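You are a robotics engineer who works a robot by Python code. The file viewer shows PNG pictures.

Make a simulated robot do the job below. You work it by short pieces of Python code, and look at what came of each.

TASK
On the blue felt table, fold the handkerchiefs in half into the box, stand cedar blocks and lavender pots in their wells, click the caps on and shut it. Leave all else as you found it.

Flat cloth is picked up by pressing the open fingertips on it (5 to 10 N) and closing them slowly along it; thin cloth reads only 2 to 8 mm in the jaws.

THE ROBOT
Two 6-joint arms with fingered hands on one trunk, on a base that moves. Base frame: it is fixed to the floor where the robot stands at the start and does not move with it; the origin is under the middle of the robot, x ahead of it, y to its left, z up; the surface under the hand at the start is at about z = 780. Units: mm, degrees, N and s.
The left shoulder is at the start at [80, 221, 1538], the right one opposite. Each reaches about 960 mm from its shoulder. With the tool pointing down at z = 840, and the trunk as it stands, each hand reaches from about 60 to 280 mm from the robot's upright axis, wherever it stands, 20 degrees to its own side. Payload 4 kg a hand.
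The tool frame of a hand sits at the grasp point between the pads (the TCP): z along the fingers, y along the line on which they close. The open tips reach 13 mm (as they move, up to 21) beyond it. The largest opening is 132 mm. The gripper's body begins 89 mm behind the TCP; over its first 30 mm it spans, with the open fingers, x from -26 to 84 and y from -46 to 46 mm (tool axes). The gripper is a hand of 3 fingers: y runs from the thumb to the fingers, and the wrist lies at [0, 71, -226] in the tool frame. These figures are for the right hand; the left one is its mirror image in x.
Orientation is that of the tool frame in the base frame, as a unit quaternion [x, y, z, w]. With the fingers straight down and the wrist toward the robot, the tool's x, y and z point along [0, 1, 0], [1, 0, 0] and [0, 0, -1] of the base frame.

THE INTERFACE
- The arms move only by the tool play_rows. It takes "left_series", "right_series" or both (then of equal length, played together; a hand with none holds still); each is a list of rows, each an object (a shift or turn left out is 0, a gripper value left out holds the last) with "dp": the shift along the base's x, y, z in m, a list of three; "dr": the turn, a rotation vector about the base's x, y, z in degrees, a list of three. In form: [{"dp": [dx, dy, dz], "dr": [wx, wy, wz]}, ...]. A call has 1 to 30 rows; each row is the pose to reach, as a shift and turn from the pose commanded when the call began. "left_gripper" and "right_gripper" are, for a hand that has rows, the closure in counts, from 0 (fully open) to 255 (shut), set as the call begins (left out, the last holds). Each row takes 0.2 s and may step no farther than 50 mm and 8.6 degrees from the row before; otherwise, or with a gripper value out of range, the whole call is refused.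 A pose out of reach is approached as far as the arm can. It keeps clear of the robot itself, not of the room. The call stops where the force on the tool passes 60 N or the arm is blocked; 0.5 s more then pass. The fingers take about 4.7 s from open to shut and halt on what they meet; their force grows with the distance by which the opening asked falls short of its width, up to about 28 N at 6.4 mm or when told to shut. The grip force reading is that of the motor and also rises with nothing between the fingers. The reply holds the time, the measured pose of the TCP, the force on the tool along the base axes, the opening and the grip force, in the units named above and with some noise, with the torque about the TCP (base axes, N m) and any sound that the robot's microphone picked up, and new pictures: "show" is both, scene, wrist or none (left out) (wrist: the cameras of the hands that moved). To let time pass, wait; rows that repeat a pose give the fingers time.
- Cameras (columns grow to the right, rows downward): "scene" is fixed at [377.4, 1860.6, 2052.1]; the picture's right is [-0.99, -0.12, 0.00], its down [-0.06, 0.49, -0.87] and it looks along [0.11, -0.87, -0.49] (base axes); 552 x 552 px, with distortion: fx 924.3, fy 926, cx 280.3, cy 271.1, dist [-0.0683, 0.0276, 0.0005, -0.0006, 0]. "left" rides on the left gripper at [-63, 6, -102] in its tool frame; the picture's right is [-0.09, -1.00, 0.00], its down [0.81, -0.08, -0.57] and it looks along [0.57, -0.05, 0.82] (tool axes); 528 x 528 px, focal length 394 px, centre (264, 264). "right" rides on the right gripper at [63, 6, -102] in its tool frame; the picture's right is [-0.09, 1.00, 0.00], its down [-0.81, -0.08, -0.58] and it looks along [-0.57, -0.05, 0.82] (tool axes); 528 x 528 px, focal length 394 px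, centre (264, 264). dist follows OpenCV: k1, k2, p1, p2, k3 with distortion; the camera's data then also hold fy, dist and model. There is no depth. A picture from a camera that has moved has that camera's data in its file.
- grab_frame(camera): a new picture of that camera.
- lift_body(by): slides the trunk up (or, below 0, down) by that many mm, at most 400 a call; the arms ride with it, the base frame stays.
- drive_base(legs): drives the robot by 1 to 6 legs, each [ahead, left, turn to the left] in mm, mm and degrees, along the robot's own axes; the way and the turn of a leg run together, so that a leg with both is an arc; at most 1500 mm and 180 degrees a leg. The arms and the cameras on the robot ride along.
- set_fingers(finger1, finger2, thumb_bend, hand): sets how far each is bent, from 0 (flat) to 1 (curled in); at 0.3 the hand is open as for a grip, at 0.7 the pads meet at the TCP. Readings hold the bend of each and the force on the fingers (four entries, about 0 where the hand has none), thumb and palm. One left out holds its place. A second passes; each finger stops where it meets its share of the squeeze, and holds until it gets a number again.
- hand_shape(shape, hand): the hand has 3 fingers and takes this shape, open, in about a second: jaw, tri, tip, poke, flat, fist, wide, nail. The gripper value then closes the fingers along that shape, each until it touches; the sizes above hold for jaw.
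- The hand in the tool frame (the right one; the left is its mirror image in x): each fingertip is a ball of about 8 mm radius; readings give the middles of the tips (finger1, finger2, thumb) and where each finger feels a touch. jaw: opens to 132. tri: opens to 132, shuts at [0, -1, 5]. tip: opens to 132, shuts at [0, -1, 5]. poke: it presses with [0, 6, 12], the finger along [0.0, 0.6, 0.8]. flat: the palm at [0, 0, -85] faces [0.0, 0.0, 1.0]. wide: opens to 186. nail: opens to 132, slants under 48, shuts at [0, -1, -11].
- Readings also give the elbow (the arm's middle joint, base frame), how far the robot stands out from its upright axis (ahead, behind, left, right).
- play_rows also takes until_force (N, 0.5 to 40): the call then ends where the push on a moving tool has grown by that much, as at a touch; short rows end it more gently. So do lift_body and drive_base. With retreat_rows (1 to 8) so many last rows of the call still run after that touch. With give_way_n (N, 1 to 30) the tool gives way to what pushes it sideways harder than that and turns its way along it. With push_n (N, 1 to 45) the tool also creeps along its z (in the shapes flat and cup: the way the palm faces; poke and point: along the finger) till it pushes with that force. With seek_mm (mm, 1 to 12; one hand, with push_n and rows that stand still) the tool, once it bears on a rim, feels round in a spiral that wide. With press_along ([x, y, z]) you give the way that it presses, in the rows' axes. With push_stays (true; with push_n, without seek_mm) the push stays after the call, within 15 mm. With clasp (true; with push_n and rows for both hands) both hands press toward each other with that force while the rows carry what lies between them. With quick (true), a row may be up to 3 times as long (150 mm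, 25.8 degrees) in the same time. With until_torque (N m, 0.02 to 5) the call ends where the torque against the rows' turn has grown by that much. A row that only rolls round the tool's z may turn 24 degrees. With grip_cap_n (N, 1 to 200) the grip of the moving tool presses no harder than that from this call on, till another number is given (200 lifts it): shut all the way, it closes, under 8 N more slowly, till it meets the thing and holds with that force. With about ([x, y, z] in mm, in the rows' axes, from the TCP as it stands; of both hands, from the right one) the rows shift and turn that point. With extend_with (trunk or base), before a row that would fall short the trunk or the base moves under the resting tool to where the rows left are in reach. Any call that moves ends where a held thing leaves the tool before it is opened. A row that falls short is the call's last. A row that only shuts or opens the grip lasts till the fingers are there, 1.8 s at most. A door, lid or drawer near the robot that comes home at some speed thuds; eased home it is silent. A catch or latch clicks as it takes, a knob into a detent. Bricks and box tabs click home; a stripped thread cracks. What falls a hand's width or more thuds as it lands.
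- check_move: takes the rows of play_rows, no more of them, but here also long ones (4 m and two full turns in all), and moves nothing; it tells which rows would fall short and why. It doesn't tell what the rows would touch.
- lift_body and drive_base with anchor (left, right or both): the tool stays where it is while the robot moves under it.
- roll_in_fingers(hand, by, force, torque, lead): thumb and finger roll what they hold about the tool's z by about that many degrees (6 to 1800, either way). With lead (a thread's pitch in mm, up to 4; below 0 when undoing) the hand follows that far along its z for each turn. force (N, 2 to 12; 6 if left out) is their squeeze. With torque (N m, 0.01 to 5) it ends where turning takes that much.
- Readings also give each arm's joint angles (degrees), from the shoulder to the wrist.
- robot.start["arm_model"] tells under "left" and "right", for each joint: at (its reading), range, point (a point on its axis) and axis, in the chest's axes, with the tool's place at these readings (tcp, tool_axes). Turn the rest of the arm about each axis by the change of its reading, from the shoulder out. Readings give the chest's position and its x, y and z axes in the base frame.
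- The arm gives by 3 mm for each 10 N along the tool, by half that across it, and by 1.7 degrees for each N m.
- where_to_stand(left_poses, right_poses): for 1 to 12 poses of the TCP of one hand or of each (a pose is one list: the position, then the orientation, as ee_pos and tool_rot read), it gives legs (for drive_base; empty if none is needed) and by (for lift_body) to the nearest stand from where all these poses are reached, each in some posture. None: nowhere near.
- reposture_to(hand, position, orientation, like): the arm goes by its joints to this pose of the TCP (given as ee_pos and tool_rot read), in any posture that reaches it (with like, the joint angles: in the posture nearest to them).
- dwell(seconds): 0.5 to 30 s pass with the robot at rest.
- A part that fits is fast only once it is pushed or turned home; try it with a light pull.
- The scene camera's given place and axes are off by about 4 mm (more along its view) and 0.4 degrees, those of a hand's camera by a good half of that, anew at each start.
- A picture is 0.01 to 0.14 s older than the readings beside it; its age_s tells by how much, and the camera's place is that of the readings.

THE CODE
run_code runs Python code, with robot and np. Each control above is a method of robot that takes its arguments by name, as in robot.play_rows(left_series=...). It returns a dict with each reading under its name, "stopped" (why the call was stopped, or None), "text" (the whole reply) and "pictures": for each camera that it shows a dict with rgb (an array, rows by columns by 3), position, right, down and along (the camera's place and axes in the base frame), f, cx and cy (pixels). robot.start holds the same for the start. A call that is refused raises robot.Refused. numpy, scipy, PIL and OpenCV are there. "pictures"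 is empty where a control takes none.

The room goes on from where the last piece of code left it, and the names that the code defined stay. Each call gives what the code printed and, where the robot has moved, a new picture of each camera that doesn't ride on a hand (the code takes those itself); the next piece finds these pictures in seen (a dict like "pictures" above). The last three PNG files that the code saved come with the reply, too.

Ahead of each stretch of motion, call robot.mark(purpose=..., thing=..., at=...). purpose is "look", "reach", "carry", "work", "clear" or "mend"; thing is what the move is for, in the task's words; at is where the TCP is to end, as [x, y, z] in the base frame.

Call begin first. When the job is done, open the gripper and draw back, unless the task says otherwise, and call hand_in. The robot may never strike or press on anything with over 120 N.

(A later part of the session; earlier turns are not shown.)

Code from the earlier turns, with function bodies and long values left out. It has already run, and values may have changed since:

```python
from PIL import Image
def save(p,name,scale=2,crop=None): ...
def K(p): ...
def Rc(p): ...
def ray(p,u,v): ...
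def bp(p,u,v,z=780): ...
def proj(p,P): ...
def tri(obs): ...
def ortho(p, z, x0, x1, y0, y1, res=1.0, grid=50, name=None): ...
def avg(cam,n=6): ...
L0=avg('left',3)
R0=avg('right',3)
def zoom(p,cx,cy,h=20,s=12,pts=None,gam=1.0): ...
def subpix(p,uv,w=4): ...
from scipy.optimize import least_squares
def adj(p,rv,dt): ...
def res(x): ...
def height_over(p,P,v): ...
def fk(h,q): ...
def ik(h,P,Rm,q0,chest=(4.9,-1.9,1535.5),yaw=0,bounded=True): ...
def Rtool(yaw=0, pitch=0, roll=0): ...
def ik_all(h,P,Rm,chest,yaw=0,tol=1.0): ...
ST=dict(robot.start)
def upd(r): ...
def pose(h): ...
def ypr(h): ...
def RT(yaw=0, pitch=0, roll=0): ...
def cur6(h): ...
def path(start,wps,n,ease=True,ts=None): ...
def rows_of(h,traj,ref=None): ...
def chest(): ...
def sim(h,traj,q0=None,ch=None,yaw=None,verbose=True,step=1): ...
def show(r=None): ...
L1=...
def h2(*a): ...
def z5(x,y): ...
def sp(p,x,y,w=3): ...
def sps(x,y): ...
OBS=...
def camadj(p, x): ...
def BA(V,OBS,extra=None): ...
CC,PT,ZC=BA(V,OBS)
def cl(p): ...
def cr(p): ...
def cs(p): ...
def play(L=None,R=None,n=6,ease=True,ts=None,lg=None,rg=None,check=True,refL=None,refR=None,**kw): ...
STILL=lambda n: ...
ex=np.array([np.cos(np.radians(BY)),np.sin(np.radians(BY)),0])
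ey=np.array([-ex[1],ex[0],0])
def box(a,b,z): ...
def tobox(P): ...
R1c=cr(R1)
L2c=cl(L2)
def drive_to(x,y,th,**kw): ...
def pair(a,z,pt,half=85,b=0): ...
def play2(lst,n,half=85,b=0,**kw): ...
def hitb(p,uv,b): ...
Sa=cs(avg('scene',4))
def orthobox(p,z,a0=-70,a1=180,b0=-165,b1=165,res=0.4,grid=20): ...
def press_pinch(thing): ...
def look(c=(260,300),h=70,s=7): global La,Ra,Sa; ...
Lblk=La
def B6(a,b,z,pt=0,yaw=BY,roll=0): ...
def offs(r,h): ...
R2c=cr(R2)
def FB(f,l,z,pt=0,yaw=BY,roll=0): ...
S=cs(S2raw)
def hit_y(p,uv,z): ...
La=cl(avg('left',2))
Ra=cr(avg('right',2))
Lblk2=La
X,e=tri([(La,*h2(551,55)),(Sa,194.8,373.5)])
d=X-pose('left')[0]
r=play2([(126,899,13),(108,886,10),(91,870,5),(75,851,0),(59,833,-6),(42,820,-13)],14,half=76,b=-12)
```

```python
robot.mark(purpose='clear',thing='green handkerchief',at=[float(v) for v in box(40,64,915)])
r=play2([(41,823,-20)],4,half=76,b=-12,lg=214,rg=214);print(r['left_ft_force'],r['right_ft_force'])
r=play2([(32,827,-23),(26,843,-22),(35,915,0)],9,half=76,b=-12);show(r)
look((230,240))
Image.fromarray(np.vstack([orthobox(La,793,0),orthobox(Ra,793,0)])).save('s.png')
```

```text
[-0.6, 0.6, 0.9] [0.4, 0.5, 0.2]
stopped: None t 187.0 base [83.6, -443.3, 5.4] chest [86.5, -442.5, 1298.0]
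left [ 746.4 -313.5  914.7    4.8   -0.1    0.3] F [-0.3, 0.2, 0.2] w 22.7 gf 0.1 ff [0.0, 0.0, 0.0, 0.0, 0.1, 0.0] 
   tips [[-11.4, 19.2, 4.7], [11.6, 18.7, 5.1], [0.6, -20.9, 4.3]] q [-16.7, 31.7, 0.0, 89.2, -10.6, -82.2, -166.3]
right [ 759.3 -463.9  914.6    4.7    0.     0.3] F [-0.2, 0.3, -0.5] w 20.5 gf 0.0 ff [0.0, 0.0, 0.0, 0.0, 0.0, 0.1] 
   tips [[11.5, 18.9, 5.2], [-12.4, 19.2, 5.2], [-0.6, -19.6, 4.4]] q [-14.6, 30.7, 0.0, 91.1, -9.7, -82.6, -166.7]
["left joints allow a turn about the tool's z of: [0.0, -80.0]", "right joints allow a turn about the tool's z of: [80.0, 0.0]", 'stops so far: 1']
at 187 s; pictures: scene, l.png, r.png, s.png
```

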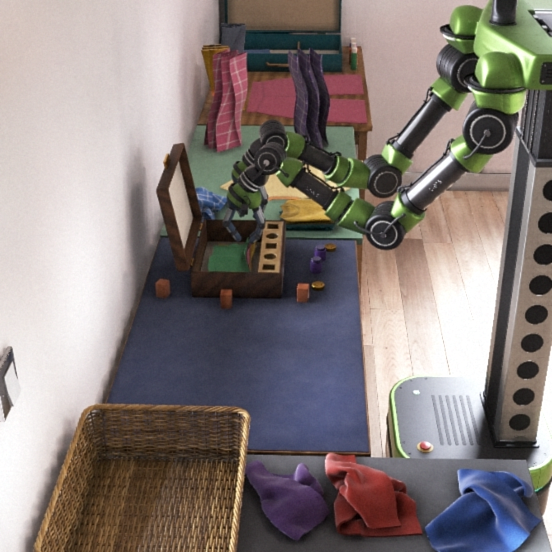

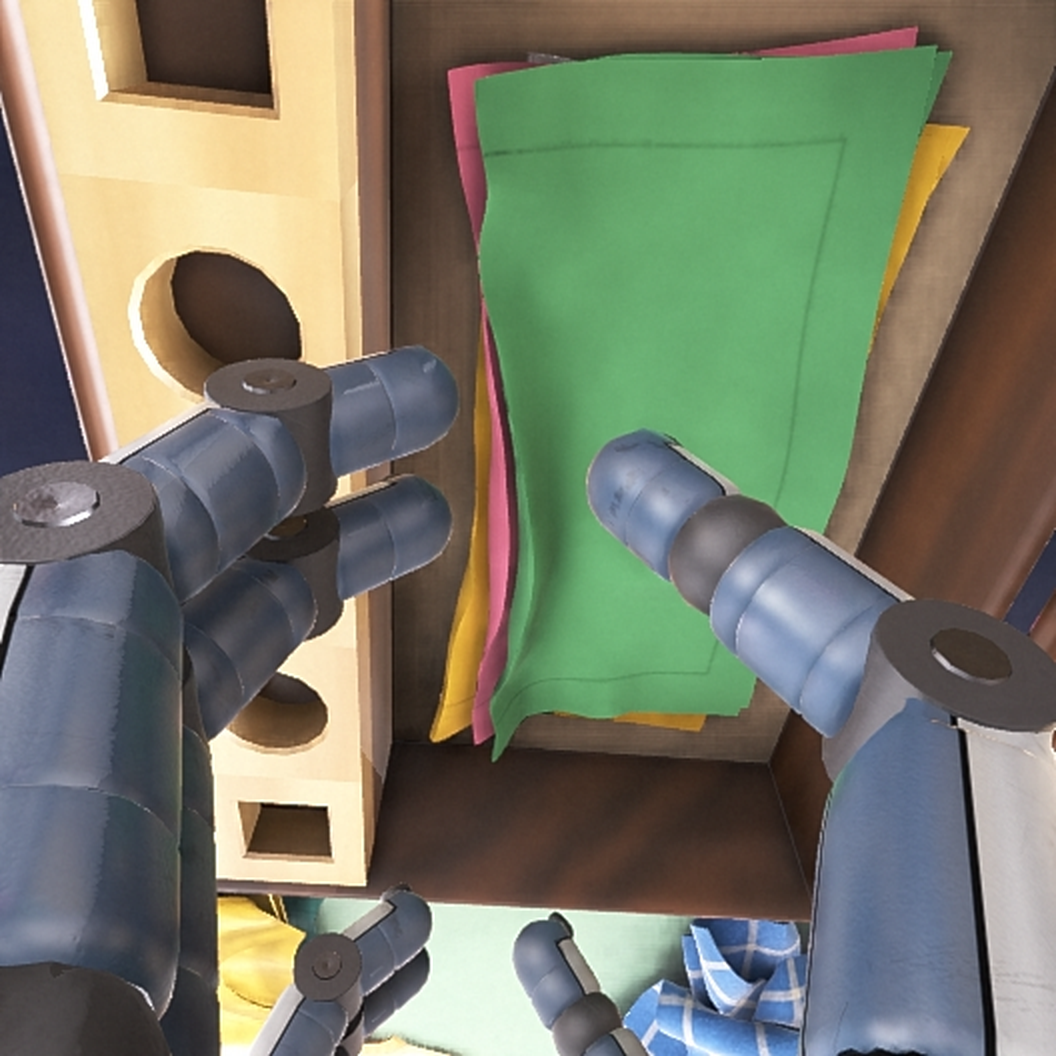

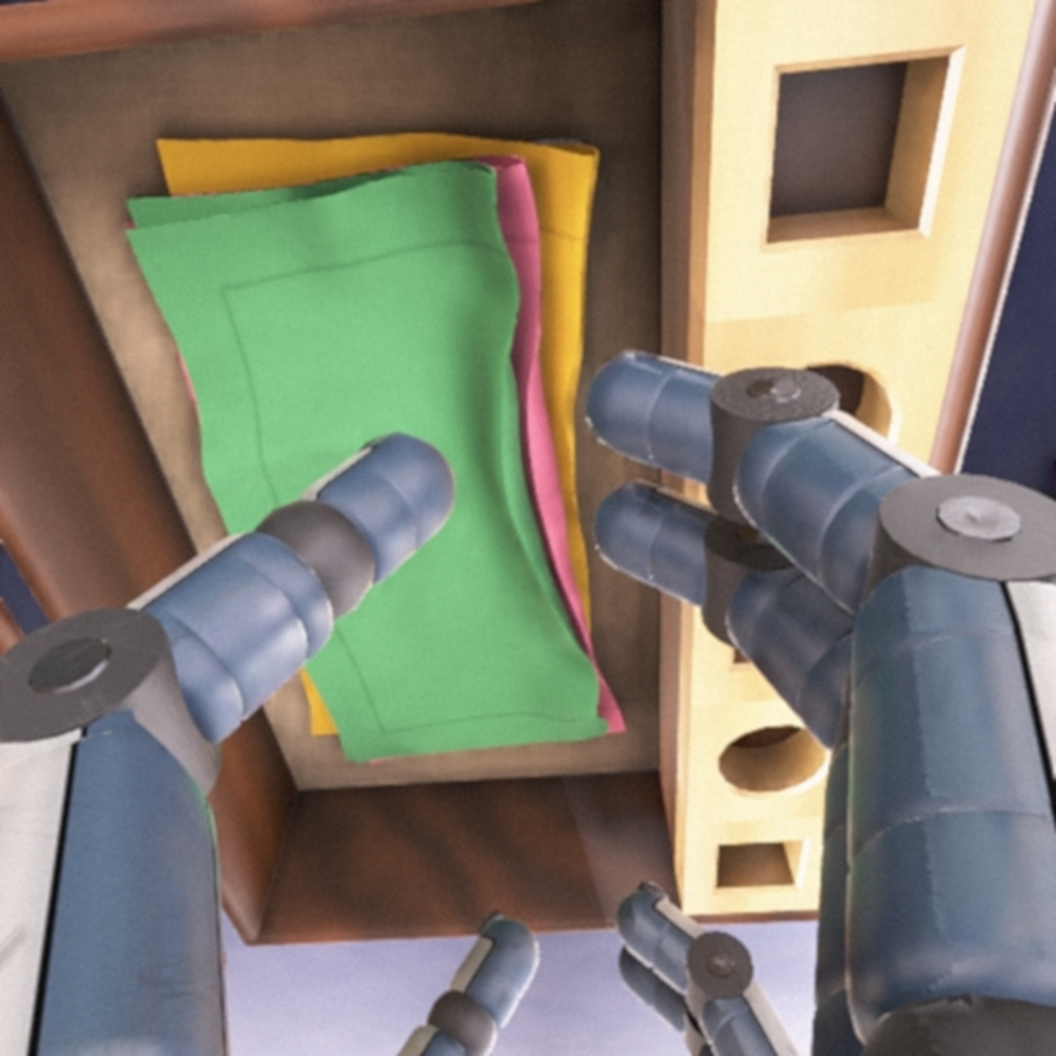

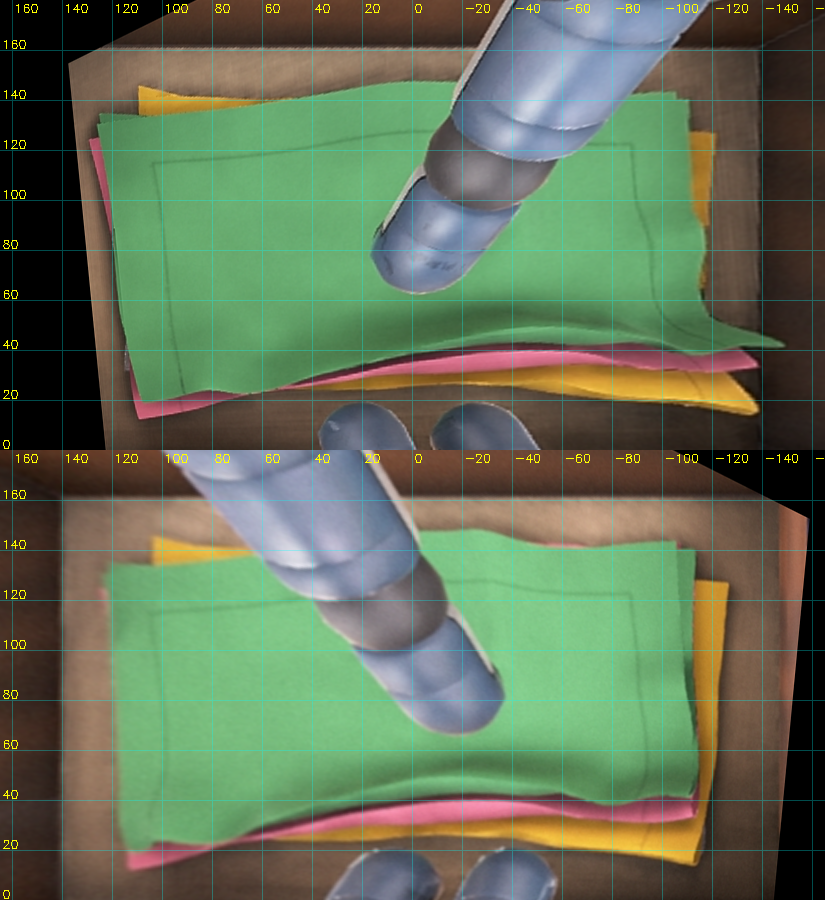

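```python
Lw=La;Rw=Ra
Image.fromarray(np.hstack([zoom(Rw,430,72,64,6),zoom(Lw,90,110,64,6)])).save('s.png')
Image.fromarray(np.hstack([zoom(R1c,482,114,45,7,gam=0.9),zoom(L2c,260,310,26,12,gam=0.8)[:624].repeat(1,0)[np.r_[0:624,[623]*6]],zoom(S,302,292,21,15,gam=0.8)])).save('l.png')
Image.fromarray(np.vstack([np.hstack([zoom(Lblk,343,368,30,9,gam=0.8),zoom(Lblk2,335,437,30,9,gam=0.8),zoom(S,162,288,18,15,gam=0.7)]),np.hstack([zoom(Lblk2,206,424,30,9,gam=0.8),zoom(R2c,25,40,30,9,gam=0.8),zoom(S,226,298,18,15,gam=0.7)])])).save('r.png')
```

```text
at 187 s; pictures: s.png, l.png, r.png
```

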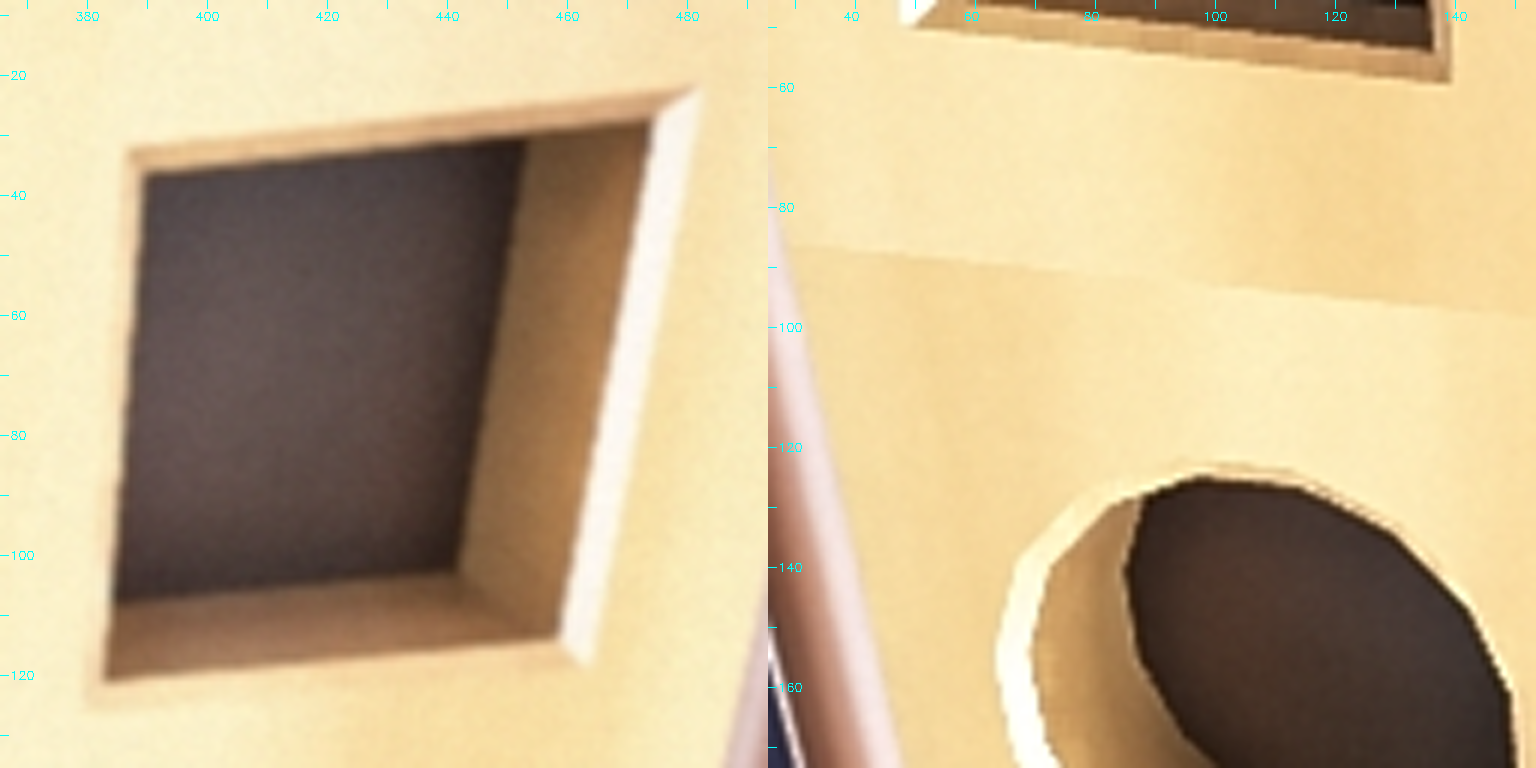

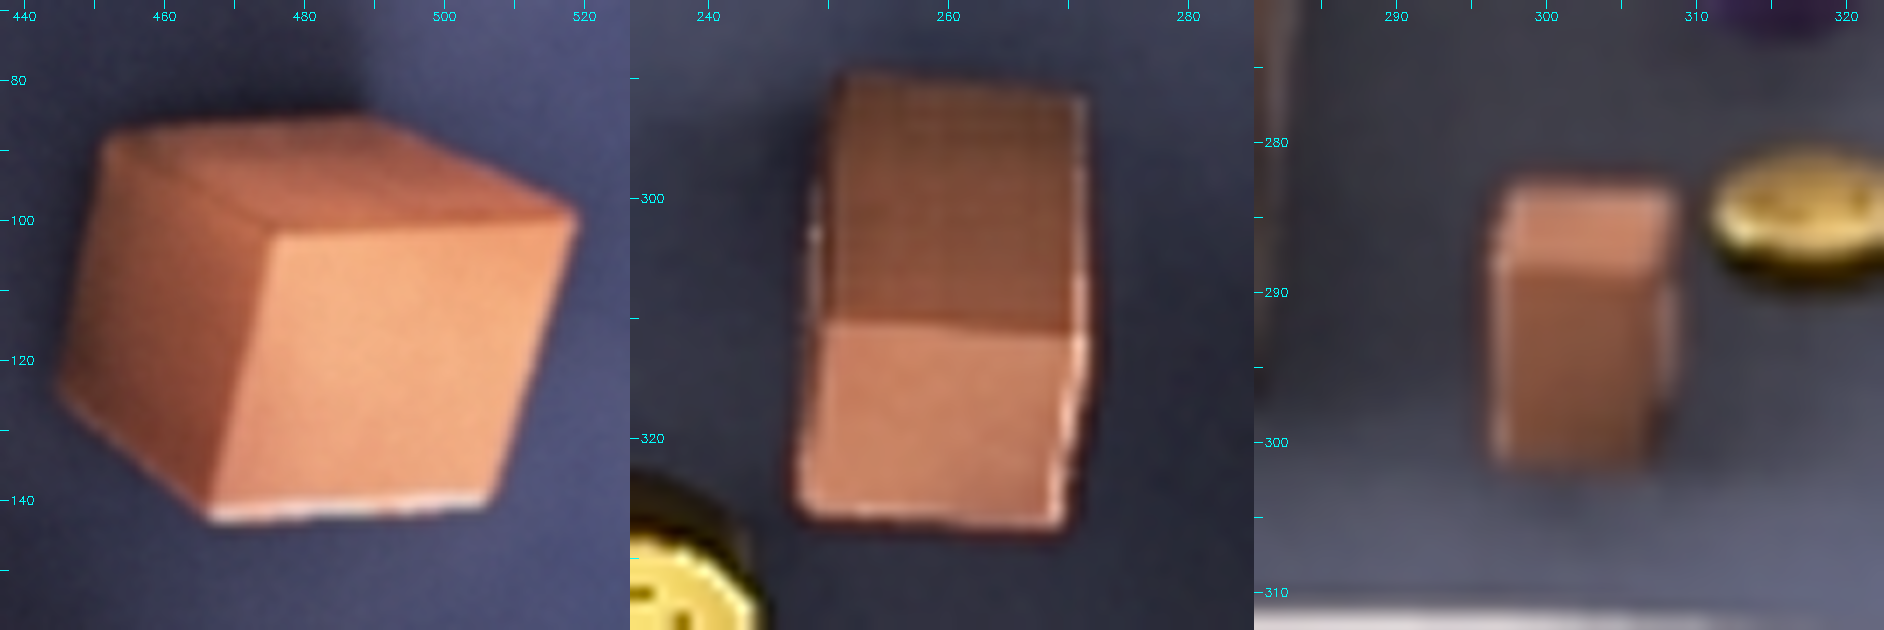

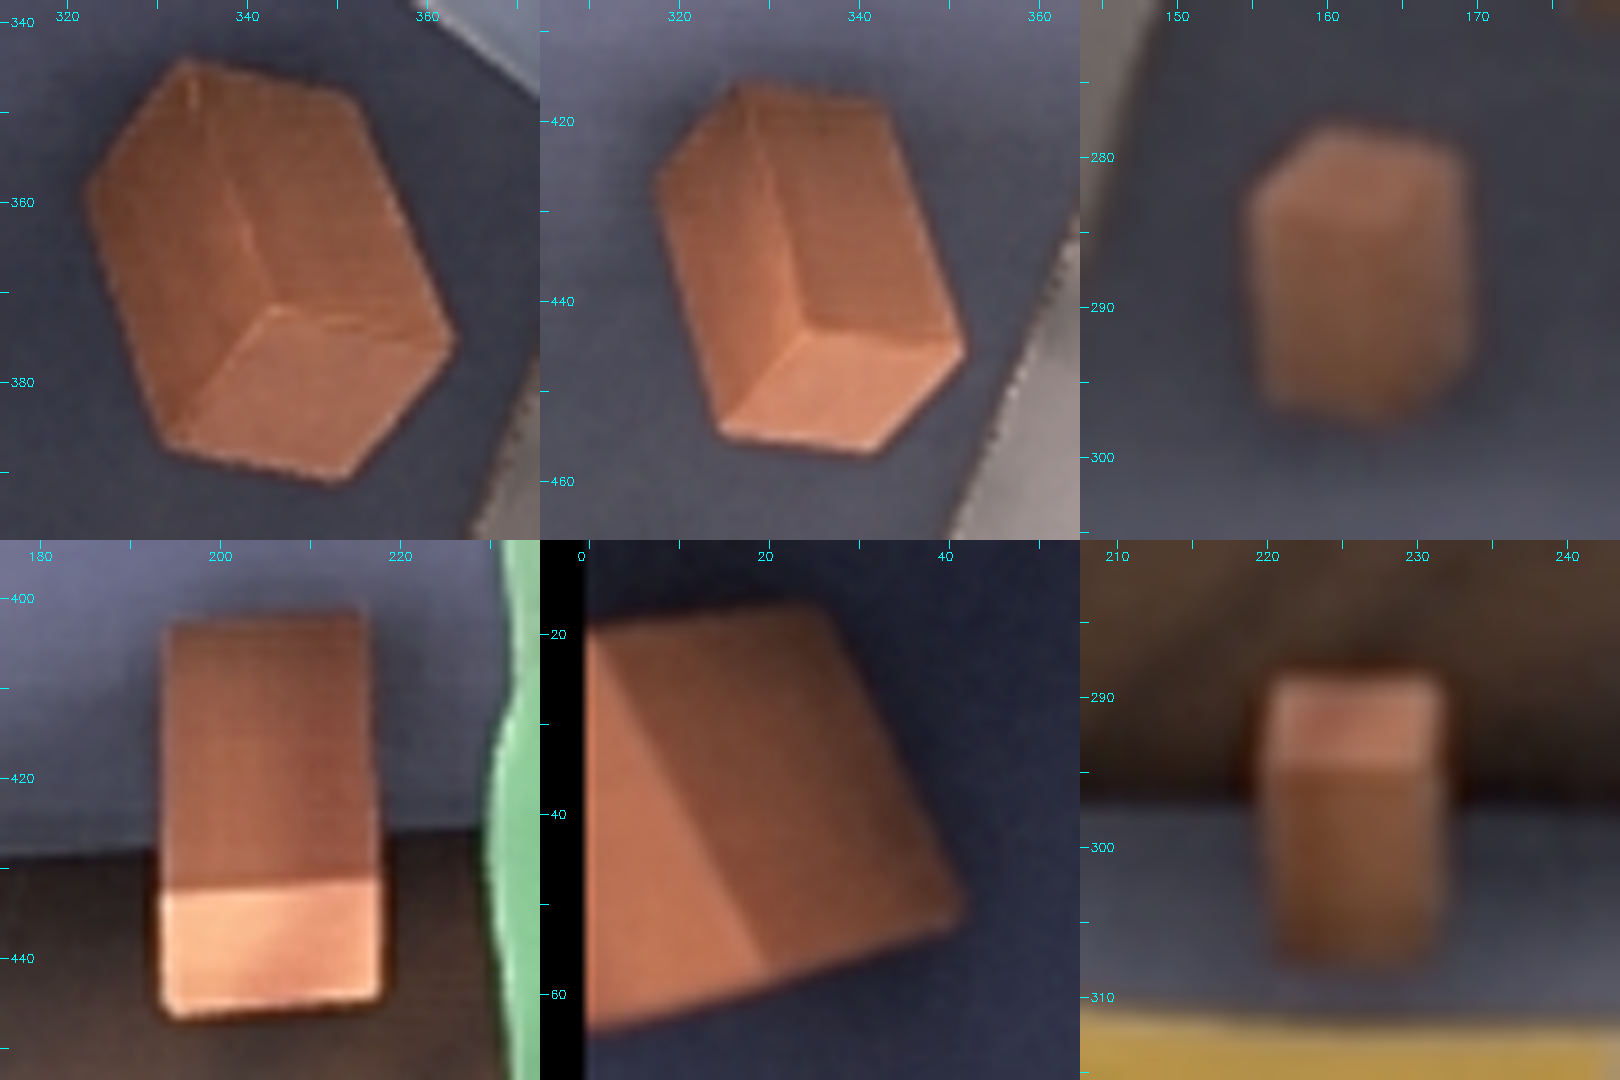

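```python
Image.fromarray(np.hstack([zoom(Lw,142,392,50,9),zoom(Rw,384,405,50,9)])).save('s.png')
Image.fromarray(np.hstack([zoom(R1c,160,104,36,8),zoom(R1c,257,104,36,8),zoom(R1c,388,66,36,8)])).save('l.png')
R0c=cr(R0)
Image.fromarray(np.hstack([zoom(R0c,375,126,50,6,gam=0.8),zoom(R0c,325,224,38,8,gam=0.8)[:600],zoom(L2c,234,385,60,5,gam=0.7)])).save('r.png')
```

```text
at 187 s; pictures: s.png, l.png, r.png
```

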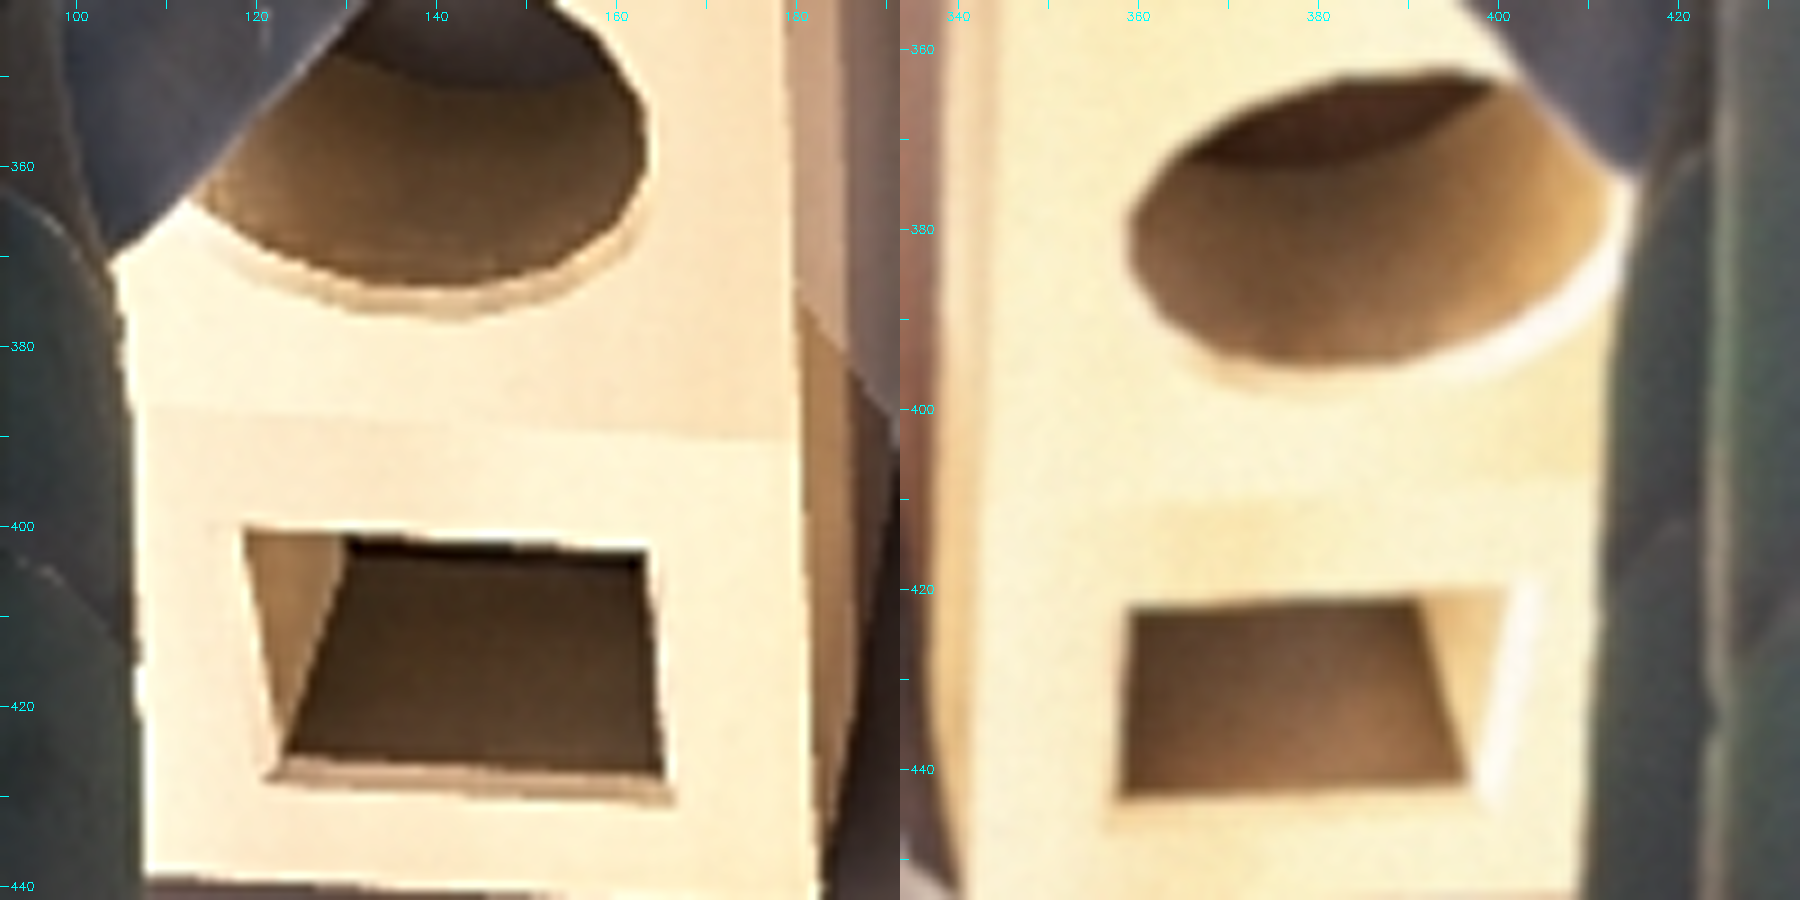

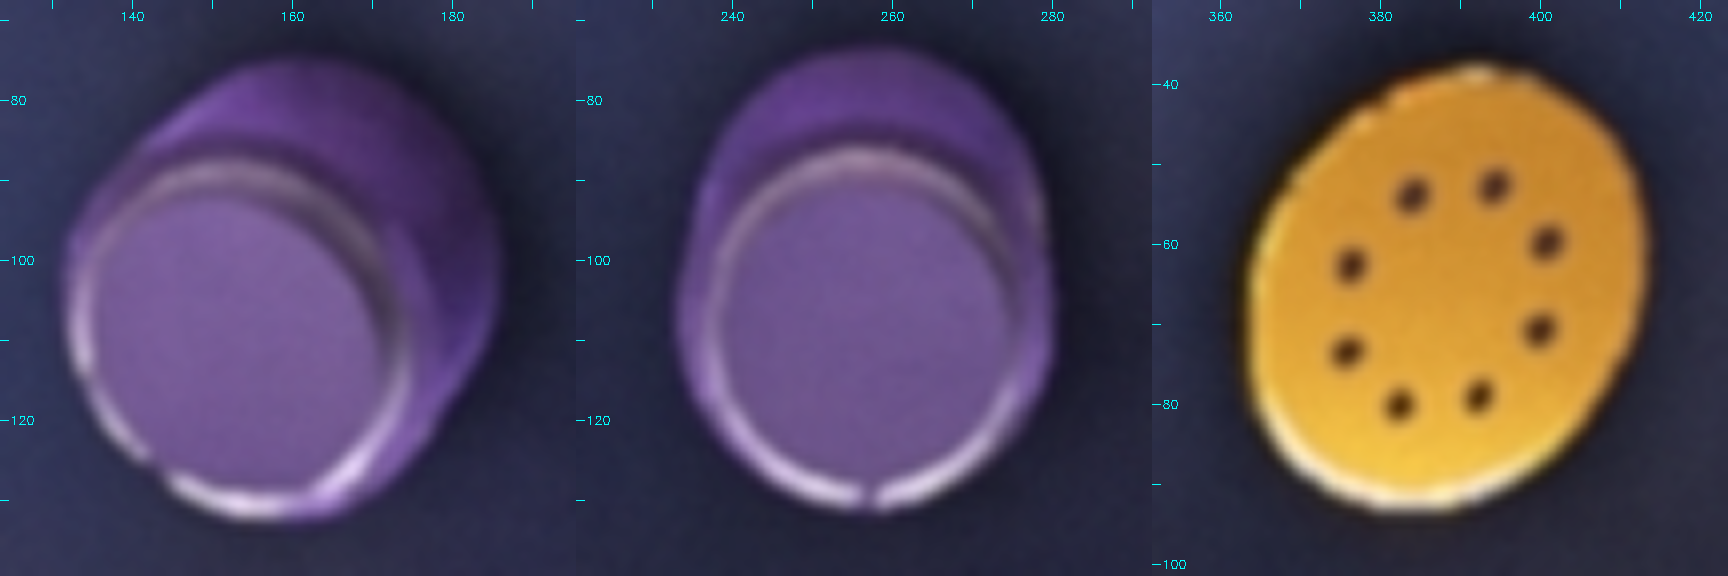

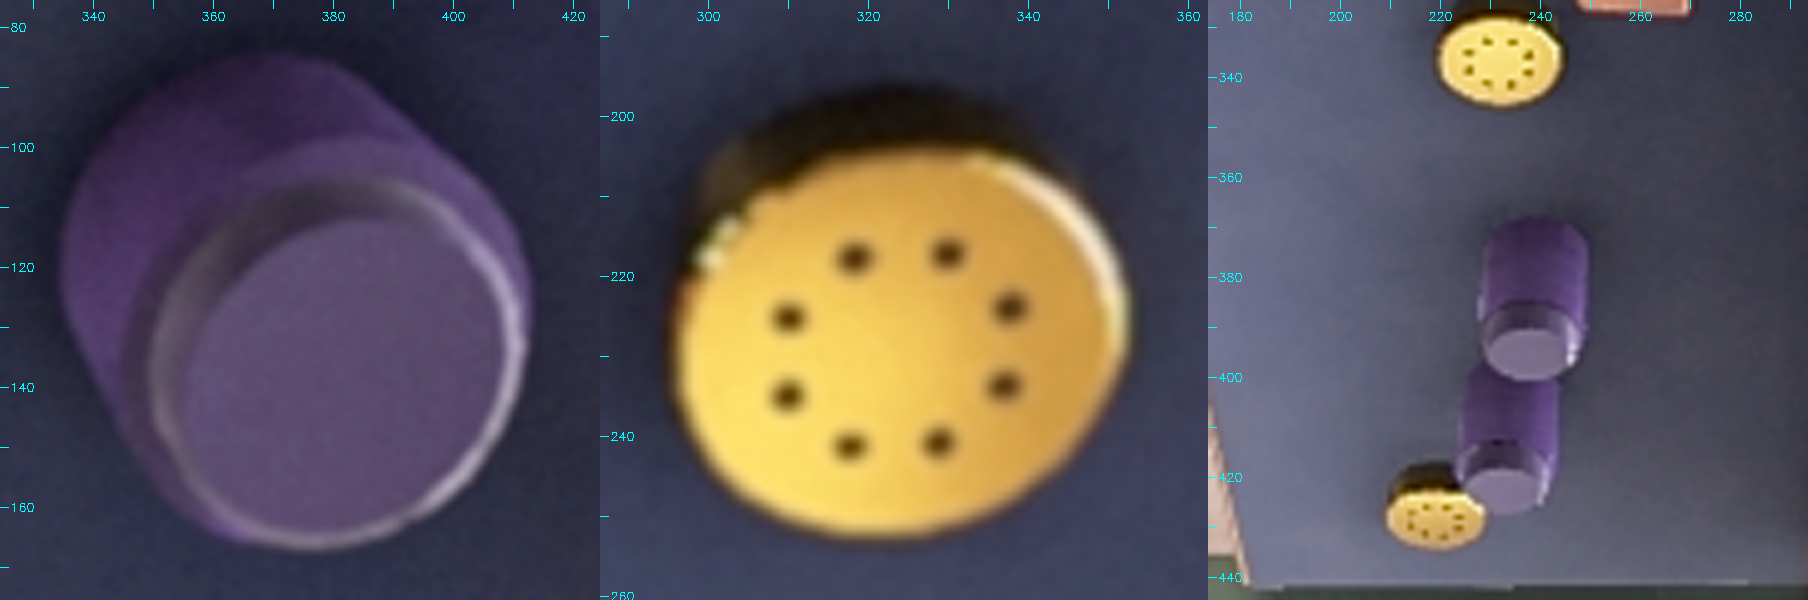

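```python
V2={'L0':('L',cl(L0)),'L1':('L',cl(L1)),'L2':('L',L2c),'R0':('R',R0c),'R1':('R',R1c),'R2':('R',R2c),'S':('S',S),'Lw':('L',Lw),'Rw':('R',Rw),'Lb':('L',Lblk),'Lb2':('L',Lblk2)}
free={k:dict(v) for k,v in OBS.items() if k[1]=='_'}
free.update({'pot1':{'R1':(152.9,110.6),'R0':(382,138.8),'L2':(232.7,422.7)},'pot2':{'R1':(256.8,109.8),'L2':(237.9,395.3)},
 'cap1':{'R0':(323.7,229.4),'L2':(219.1,428.9),'R1':(67.3,74.3),'S':OBS['cap1']['S']},'cap2':{'R1':(388.3,66.6),'L2':(231.7,337.1),'S':OBS['cap2']['S']}})
# (view, well index -2..2, sa, sb, level, uv)
WO=[('Rw',-2,1,-1,'i',(389.3,36.5)),('Rw',-2,-1,-1,'i',(474.2,27.3)),('Rw',-2,-1,1,'i',(458.7,113.7)),('Rw',-2,1,1,'i',(383,121.3)),('Rw',-2,-1,1,'f',(441.7,102.5)),
('Rw',-2,1,-1,'o',(386.2,32)),('Rw',-2,-1,-1,'o',(482.7,21.7)),('Rw',-2,-1,1,'o',(463.8,118.8)),
('Lw',-2,-1,-1,'i',(122.7,425.4)),('Lw',-2,1,-1,'i',(165.4,428.1)),('Lw',-2,-1,-1,'o',(120.8,428.1)),('Lw',-2,1,-1,'o',(166.6,431.2)),
('Lw',2,1,-1,'i',(136.3,54.2)),('Lw',2,1,-1,'o',(139.5,59.5)),('Lw',2,-1,-1,'o',(47.8,49.8)),
('Rw',2,1,1,'i',(357.6,443.5)),('Rw',2,-1,1,'i',(396.8,441.6)),
('R1',0,1,-1,'i',(265.1,303.9)),('R1',0,1,1,'i',(301.9,299.9)),('R1',0,1,-1,'o',(263.7,307.3)),('R1',0,1,1,'o',(304.5,302.1)),('R1',0,-1,-1,'o',(256.9,275.3)),('R1',0,-1,1,'o',(299.1,270.1))]
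for i,k in enumerate(['well1','well2','well3','well4','well5']):
    for v in('L2','S'): WO.append((v,i-2,0,0,'i',OBS[k][v]))
BO=[('R1',0,-1,-1,1,(475.4,101.6)),('R1',0,-1,1,1,(519.5,99.1)),('R1',0,1,1,1,(506.5,141.1)),('R1',0,1,-1,1,(466.1,143.4)),('R1',0,-1,-1,0,(451.4,87.6)),('R1',0,-1,1,0,(488.8,84.6)),('R1',0,1,-1,0,(443.9,123.9)),
('L2',0,-1,1,1,(249.3,310.2)),('L2',0,1,1,1,(271.8,311.3)),('L2',0,1,-1,1,(269.7,327.8)),('L2',0,-1,-1,1,(247.3,326.8)),('L2',0,-1,1,0,(251.3,289.3)),('L2',0,1,1,0,(271.8,291.3)),
('Lb',2,-1,1,1,(342.8,371.5)),('Lb',2,1,1,1,(363.5,375.3)),('Lb',2,1,-1,1,(350.7,391.8)),('Lb',2,-1,-1,1,(330.7,387.2)),('Lb',2,-1,1,0,(332.9,343.7)),('Lb',2,1,1,0,(351.9,348.3)),('Lb',2,-1,-1,0,(321.7,358.6)),
('Lb2',2,-1,1,1,(333.8,442.8)),('Lb2',2,1,1,1,(352.1,445.2)),('Lb2',2,1,-1,1,(341.8,457.3)),('Lb2',2,-1,-1,1,(324.2,454.7)),('Lb2',2,-1,1,0,(326.7,415.3)),('Lb2',2,1,1,0,(342.9,417.8)),('Lb2',2,-1,-1,0,(317.1,426.4)),
('Lb2',1,-1,1,1,(193.2,432.6)),('Lb2',1,1,1,1,(217.9,431.1)),('Lb2',1,1,-1,1,(217.9,444.7)),('Lb2',1,-1,-1,1,(193.6,446.9)),('Lb2',1,-1,1,0,(193.6,402.7)),('Lb2',1,1,1,0,(216.4,400.8)),
('R2',1,-1,1,1,(19.9,58.3)),('R2',1,-1,1,0,(42.5,51.2)),('R2',1,-1,-1,0,(25.6,16.4))]
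def projf(p,X):
    if 'dist' in p: return proj(p,X)[0]
    q=Rc(p)@(X-p['position']);return np.array([p['cx']+p['f']*q[0]/q[2],p['cy']+p['f']*q[1]/q[2]])
def R2d(d): c,s=np.cos(np.radians(d)),np.sin(np.radians(d));return np.array([[c,-s],[s,c]])
fn=list(free);vn=list(V2)
X0=np.array([tri([(V2[v][1],*uv) for v,uv in free[n].items()])[0] for n in fn])
m0=np.array([779, 687.3,-382.2,4.7,851,60,15,1.5,28, 28,42, 580,-228,-4,778,-175,4,960,-205,-15])
def f2(x,ret=False):
    C={'L':x[0:6],'R':x[6:12],'S':x[12:18]};D=x[18:18+6*len(vn)].reshape(-1,6);m=x[18+6*len(vn):][:len(m0)];X=x[18+6*len(vn)+len(m0):].reshape(-1,3)
    r=[]
    for k,s in(('L',(0.2,2)),('R',(0.2,2)),('S',(0.35,4))): r+=list((C[k][:3]+CC[k][:3])/s[0])+list((C[k][3:]+CC[k][3:])/s[1])
    cams={}
    for i,v in enumerate(vn):
        cams[v]=camadj(V2[v][1],C[V2[v][0]]+D[i]);r+=list(D[i,:3]/0.1)+list(D[i,3:]/0.6)
    zt=m[0];r.append((zt-779.3)/0.8)
    n0=len(r)
    for j,n in enumerate(fn):
        for v,uv in free[n].items(): r+=list((projf(cams[v],X[j])-np.array(uv))/0.6)
        if n[1]=='_': r.append((X[j,2]-zt-0.5)/0.6)
    r.append((X[fn.index('pot1'),2]-X[fn.index('pot2'),2])/0.2);r.append((X[fn.index('cap1'),2]-X[fn.index('cap2'),2])/0.2)
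    for v,i,sa,sb,lv,uv in WO:
        h=m[6]+(m[7] if lv=='o' else 0);z=m[4]-{'o':0,'i':m[7],'f':m[8]}[lv]
        P=np.r_[m[1:3]+R2d(m[3])@np.array([sa*h,i*m[5]+sb*h]),z];r+=list((projf(cams[v],P)-np.array(uv))/(0.6 if sa else 1.0))
    for v,i,sa,sb,t,uv in BO:
        b=m[11+3*i:14+3*i];P=np.r_[b[:2]+R2d(b[2])@np.array([sa,sb])*m[9]/2,zt+t*m[10]];r+=list((projf(cams[v],P)-np.array(uv))/0.7)
    if ret: return C,D,m,dict(zip(fn,X)),np.sqrt(np.mean(np.array(r[n0:])**2))
    return np.array(r)
s2=least_squares(f2,np.r_[np.zeros(18+6*len(vn)),m0,X0.ravel()],loss='soft_l1',max_nfev=40,x_scale='jac')
C2,D2,M,PT2,rms=f2(s2.x,True)
np.set_printoptions(precision=2);print(C2,rms);print(dict(zip(vn,D2)))
print('table',M[0],'well3',M[1:4],'top',M[4],'pitch',M[5],'half',M[6],'chamfer',M[7],'depth',M[8],'block w,h',M[9:11],'\nblocks',M[11:].reshape(3,3))
for k in('pot1','pot2','cap1','cap2'):print(k,PT2[k])
np.set_printoptions(precision=1)
```

```text
{'L': array([-0.06, -0.02,  0.01, -0.1 ,  1.  , -1.58]), 'R': array([-0.13, -0.01, -0.02,  0.32,  0.01, -1.1 ]), 'S': array([ 0.09,  0.02, -0.07, -0.48,  0.89,  0.24])} 0.4426161406391378
{'L0': array([ 0.01,  0.03,  0.02,  0.13, -0.  , -0.01]), 'L1': array([ 0.02,  0.03, -0.01,  0.13, -0.07,  0.01]), 'L2': array([ 0.02, -0.01,  0.01, -0.04, -0.03, -0.09]), 'R0': array([ 0.01,  0.02, -0.  ,  0.13, -0.08,  0.03]), 'R1': array([-0.06,  0.01, -0.01,  0.07,  0.16, -0.1 ]), 'R2': array([ 0.01, -0.02,  0.01,  0.01, -0.09, -0.19]), 'S': array([-0.01, -0.01,  0.01, -0.05,  0.  ,  0.05]), 'Lw': array([-0.02, -0.01, -0.01, -0.07,  0.02,  0.01]), 'Rw': array([-0.  , -0.03,  0.01, -0.14, -0.13,  0.11]), 'Lb': array([-0.01, -0.02,  0.  , -0.06,  0.05, -0.05]), 'Lb2': array([ 0.01,  0.  , -0.  ,  0.01, -0.02, -0.02])}
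table 779.1441238792411 well3 [ 686.65 -381.61    4.68] top 854.9546569228437 pitch 59.735807720946816 half 14.94812035712586 chamfer 1.6058140295640868 depth 19.98909407886229 block w,h [27.85 41.29] 
blocks [[ 582.2  -230.13   -1.73]
 [ 777.55 -175.72    5.88]
 [ 955.24 -210.35  -14.41]]
pot1 [ 554.38 -457.63  817.98]
pot2 [ 560.31 -387.9   817.98]
cap1 [ 530.72 -519.68  790.35]
cap2 [ 546.93 -294.71  790.35]
at 187 s; pictures: none, as the robot has not moved
```

```python
CC0={k:v.copy() for k,v in CC.items()}
for k in CC: CC[k]=CC0[k]+C2[k]
def re(p,k): return camadj(p,C2[k])
W3=np.array([M[1],M[2],0]);BY=4.68
ex=np.array([np.cos(np.radians(BY)),np.sin(np.radians(BY)),0]);ey=np.array([-ex[1],ex[0],0])
# camera in the tool frame
def toolcam(h):
    p=(cl if h=='left' else cr)(robot.grab_frame(camera=h)['pictures'][h]);P,R=pose(h);q=dict(p)
    q['position']=R.T@(p['position']-P)
    for k in('right','down','along'): q[k]=R.T@np.array(p[k])
    return q
TL=toolcam('left');TR=toolcam('right');print(TL['position'],TR['position'])
def bpx(p,uv,x):
    rr=ray(p,*uv);o=p['position'];return o+rr*(x-o[0])/rr[0]
for n,f_pip,f_dip,t_pip in [('w22',(57,503),(268,381),(971,654)),('w47',(-5,517),(183,380),(1037,672)),('shut',(153,498),(353,383),(863,630))]:
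    print(n,bpx(TL,h2(*f_pip),-22),bpx(TL,h2(*f_dip),-21),bpx(TL,h2(*t_pip),-10.5))
print('own tips',proj(TL,ST['left_fingertips'])*2+.5,proj(TR,ST['right_fingertips'])*2+.5)
Lk=re(Lblk,'L');Lk2=re(Lblk2,'L')
for p,uvs in((Lk,[(1035,5),(830,550),(762,715),(692,900)]),(Lk2,[(1055,78),(850,575),(745,830),(662,1030)])):
    print([tobox(bp(p,*h2(*uv),779.3)) for uv in uvs])
print('lid bottom left',tobox(bp(Lk,*h2(636,819),856)),tobox(bp(Lk,*h2(581,829),856)))
print('blocks',[tobox([*M[11+3*i:13+3*i],0]) for i in range(3)])
Image.fromarray(np.hstack([zoom(Lk,370,380,70,6),zoom(Lk2,370,440,70,6)])).save('s.png')
save(cl(avg('left',2)),'l.png',2)
```

```text
[ -65.8    4.9 -103.5] [  65.9    7.8 -102.4]
w22 [-22.   44.3 -42.4] [-21.   33.4 -11.1] [-10.5 -48.8 -41.6]
w47 [-22.   48.3 -45.2] [-21.   43.3 -12.9] [-10.5 -55.  -43.8]
shut [-22.   36.4 -40.4] [-21.   23.   -9.6] [-10.5 -37.7 -38.9]
own tips [[397.2 403.6]
 [400.6 526.8]
 [645.5 492.6]] [[637.7 403.8]
 [641.4 532.3]
 [399.6 493.9]]
[array([311.4, 507.3, 779.3]), array([314.2, 266.8, 779.3]), array([311.7, 138.9, 779.3]), array([312.8, -71.4, 779.3])]
[array([310.9, 626.5, 779.3]), array([311.8, 390.3, 779.3]), array([312.8, 159.6, 779.3]), array([ 313.4, -151.2,  779.3])]
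lid bottom left [208.4 154.  856. ] [180.4 148.6 856. ]
blocks [array([-121.2,  159.5,    0. ]), array([ 77.9, 197.8,   0. ]), array([252.2, 148.8,   0. ])]
at 187 s; pictures: s.png, l.png
```

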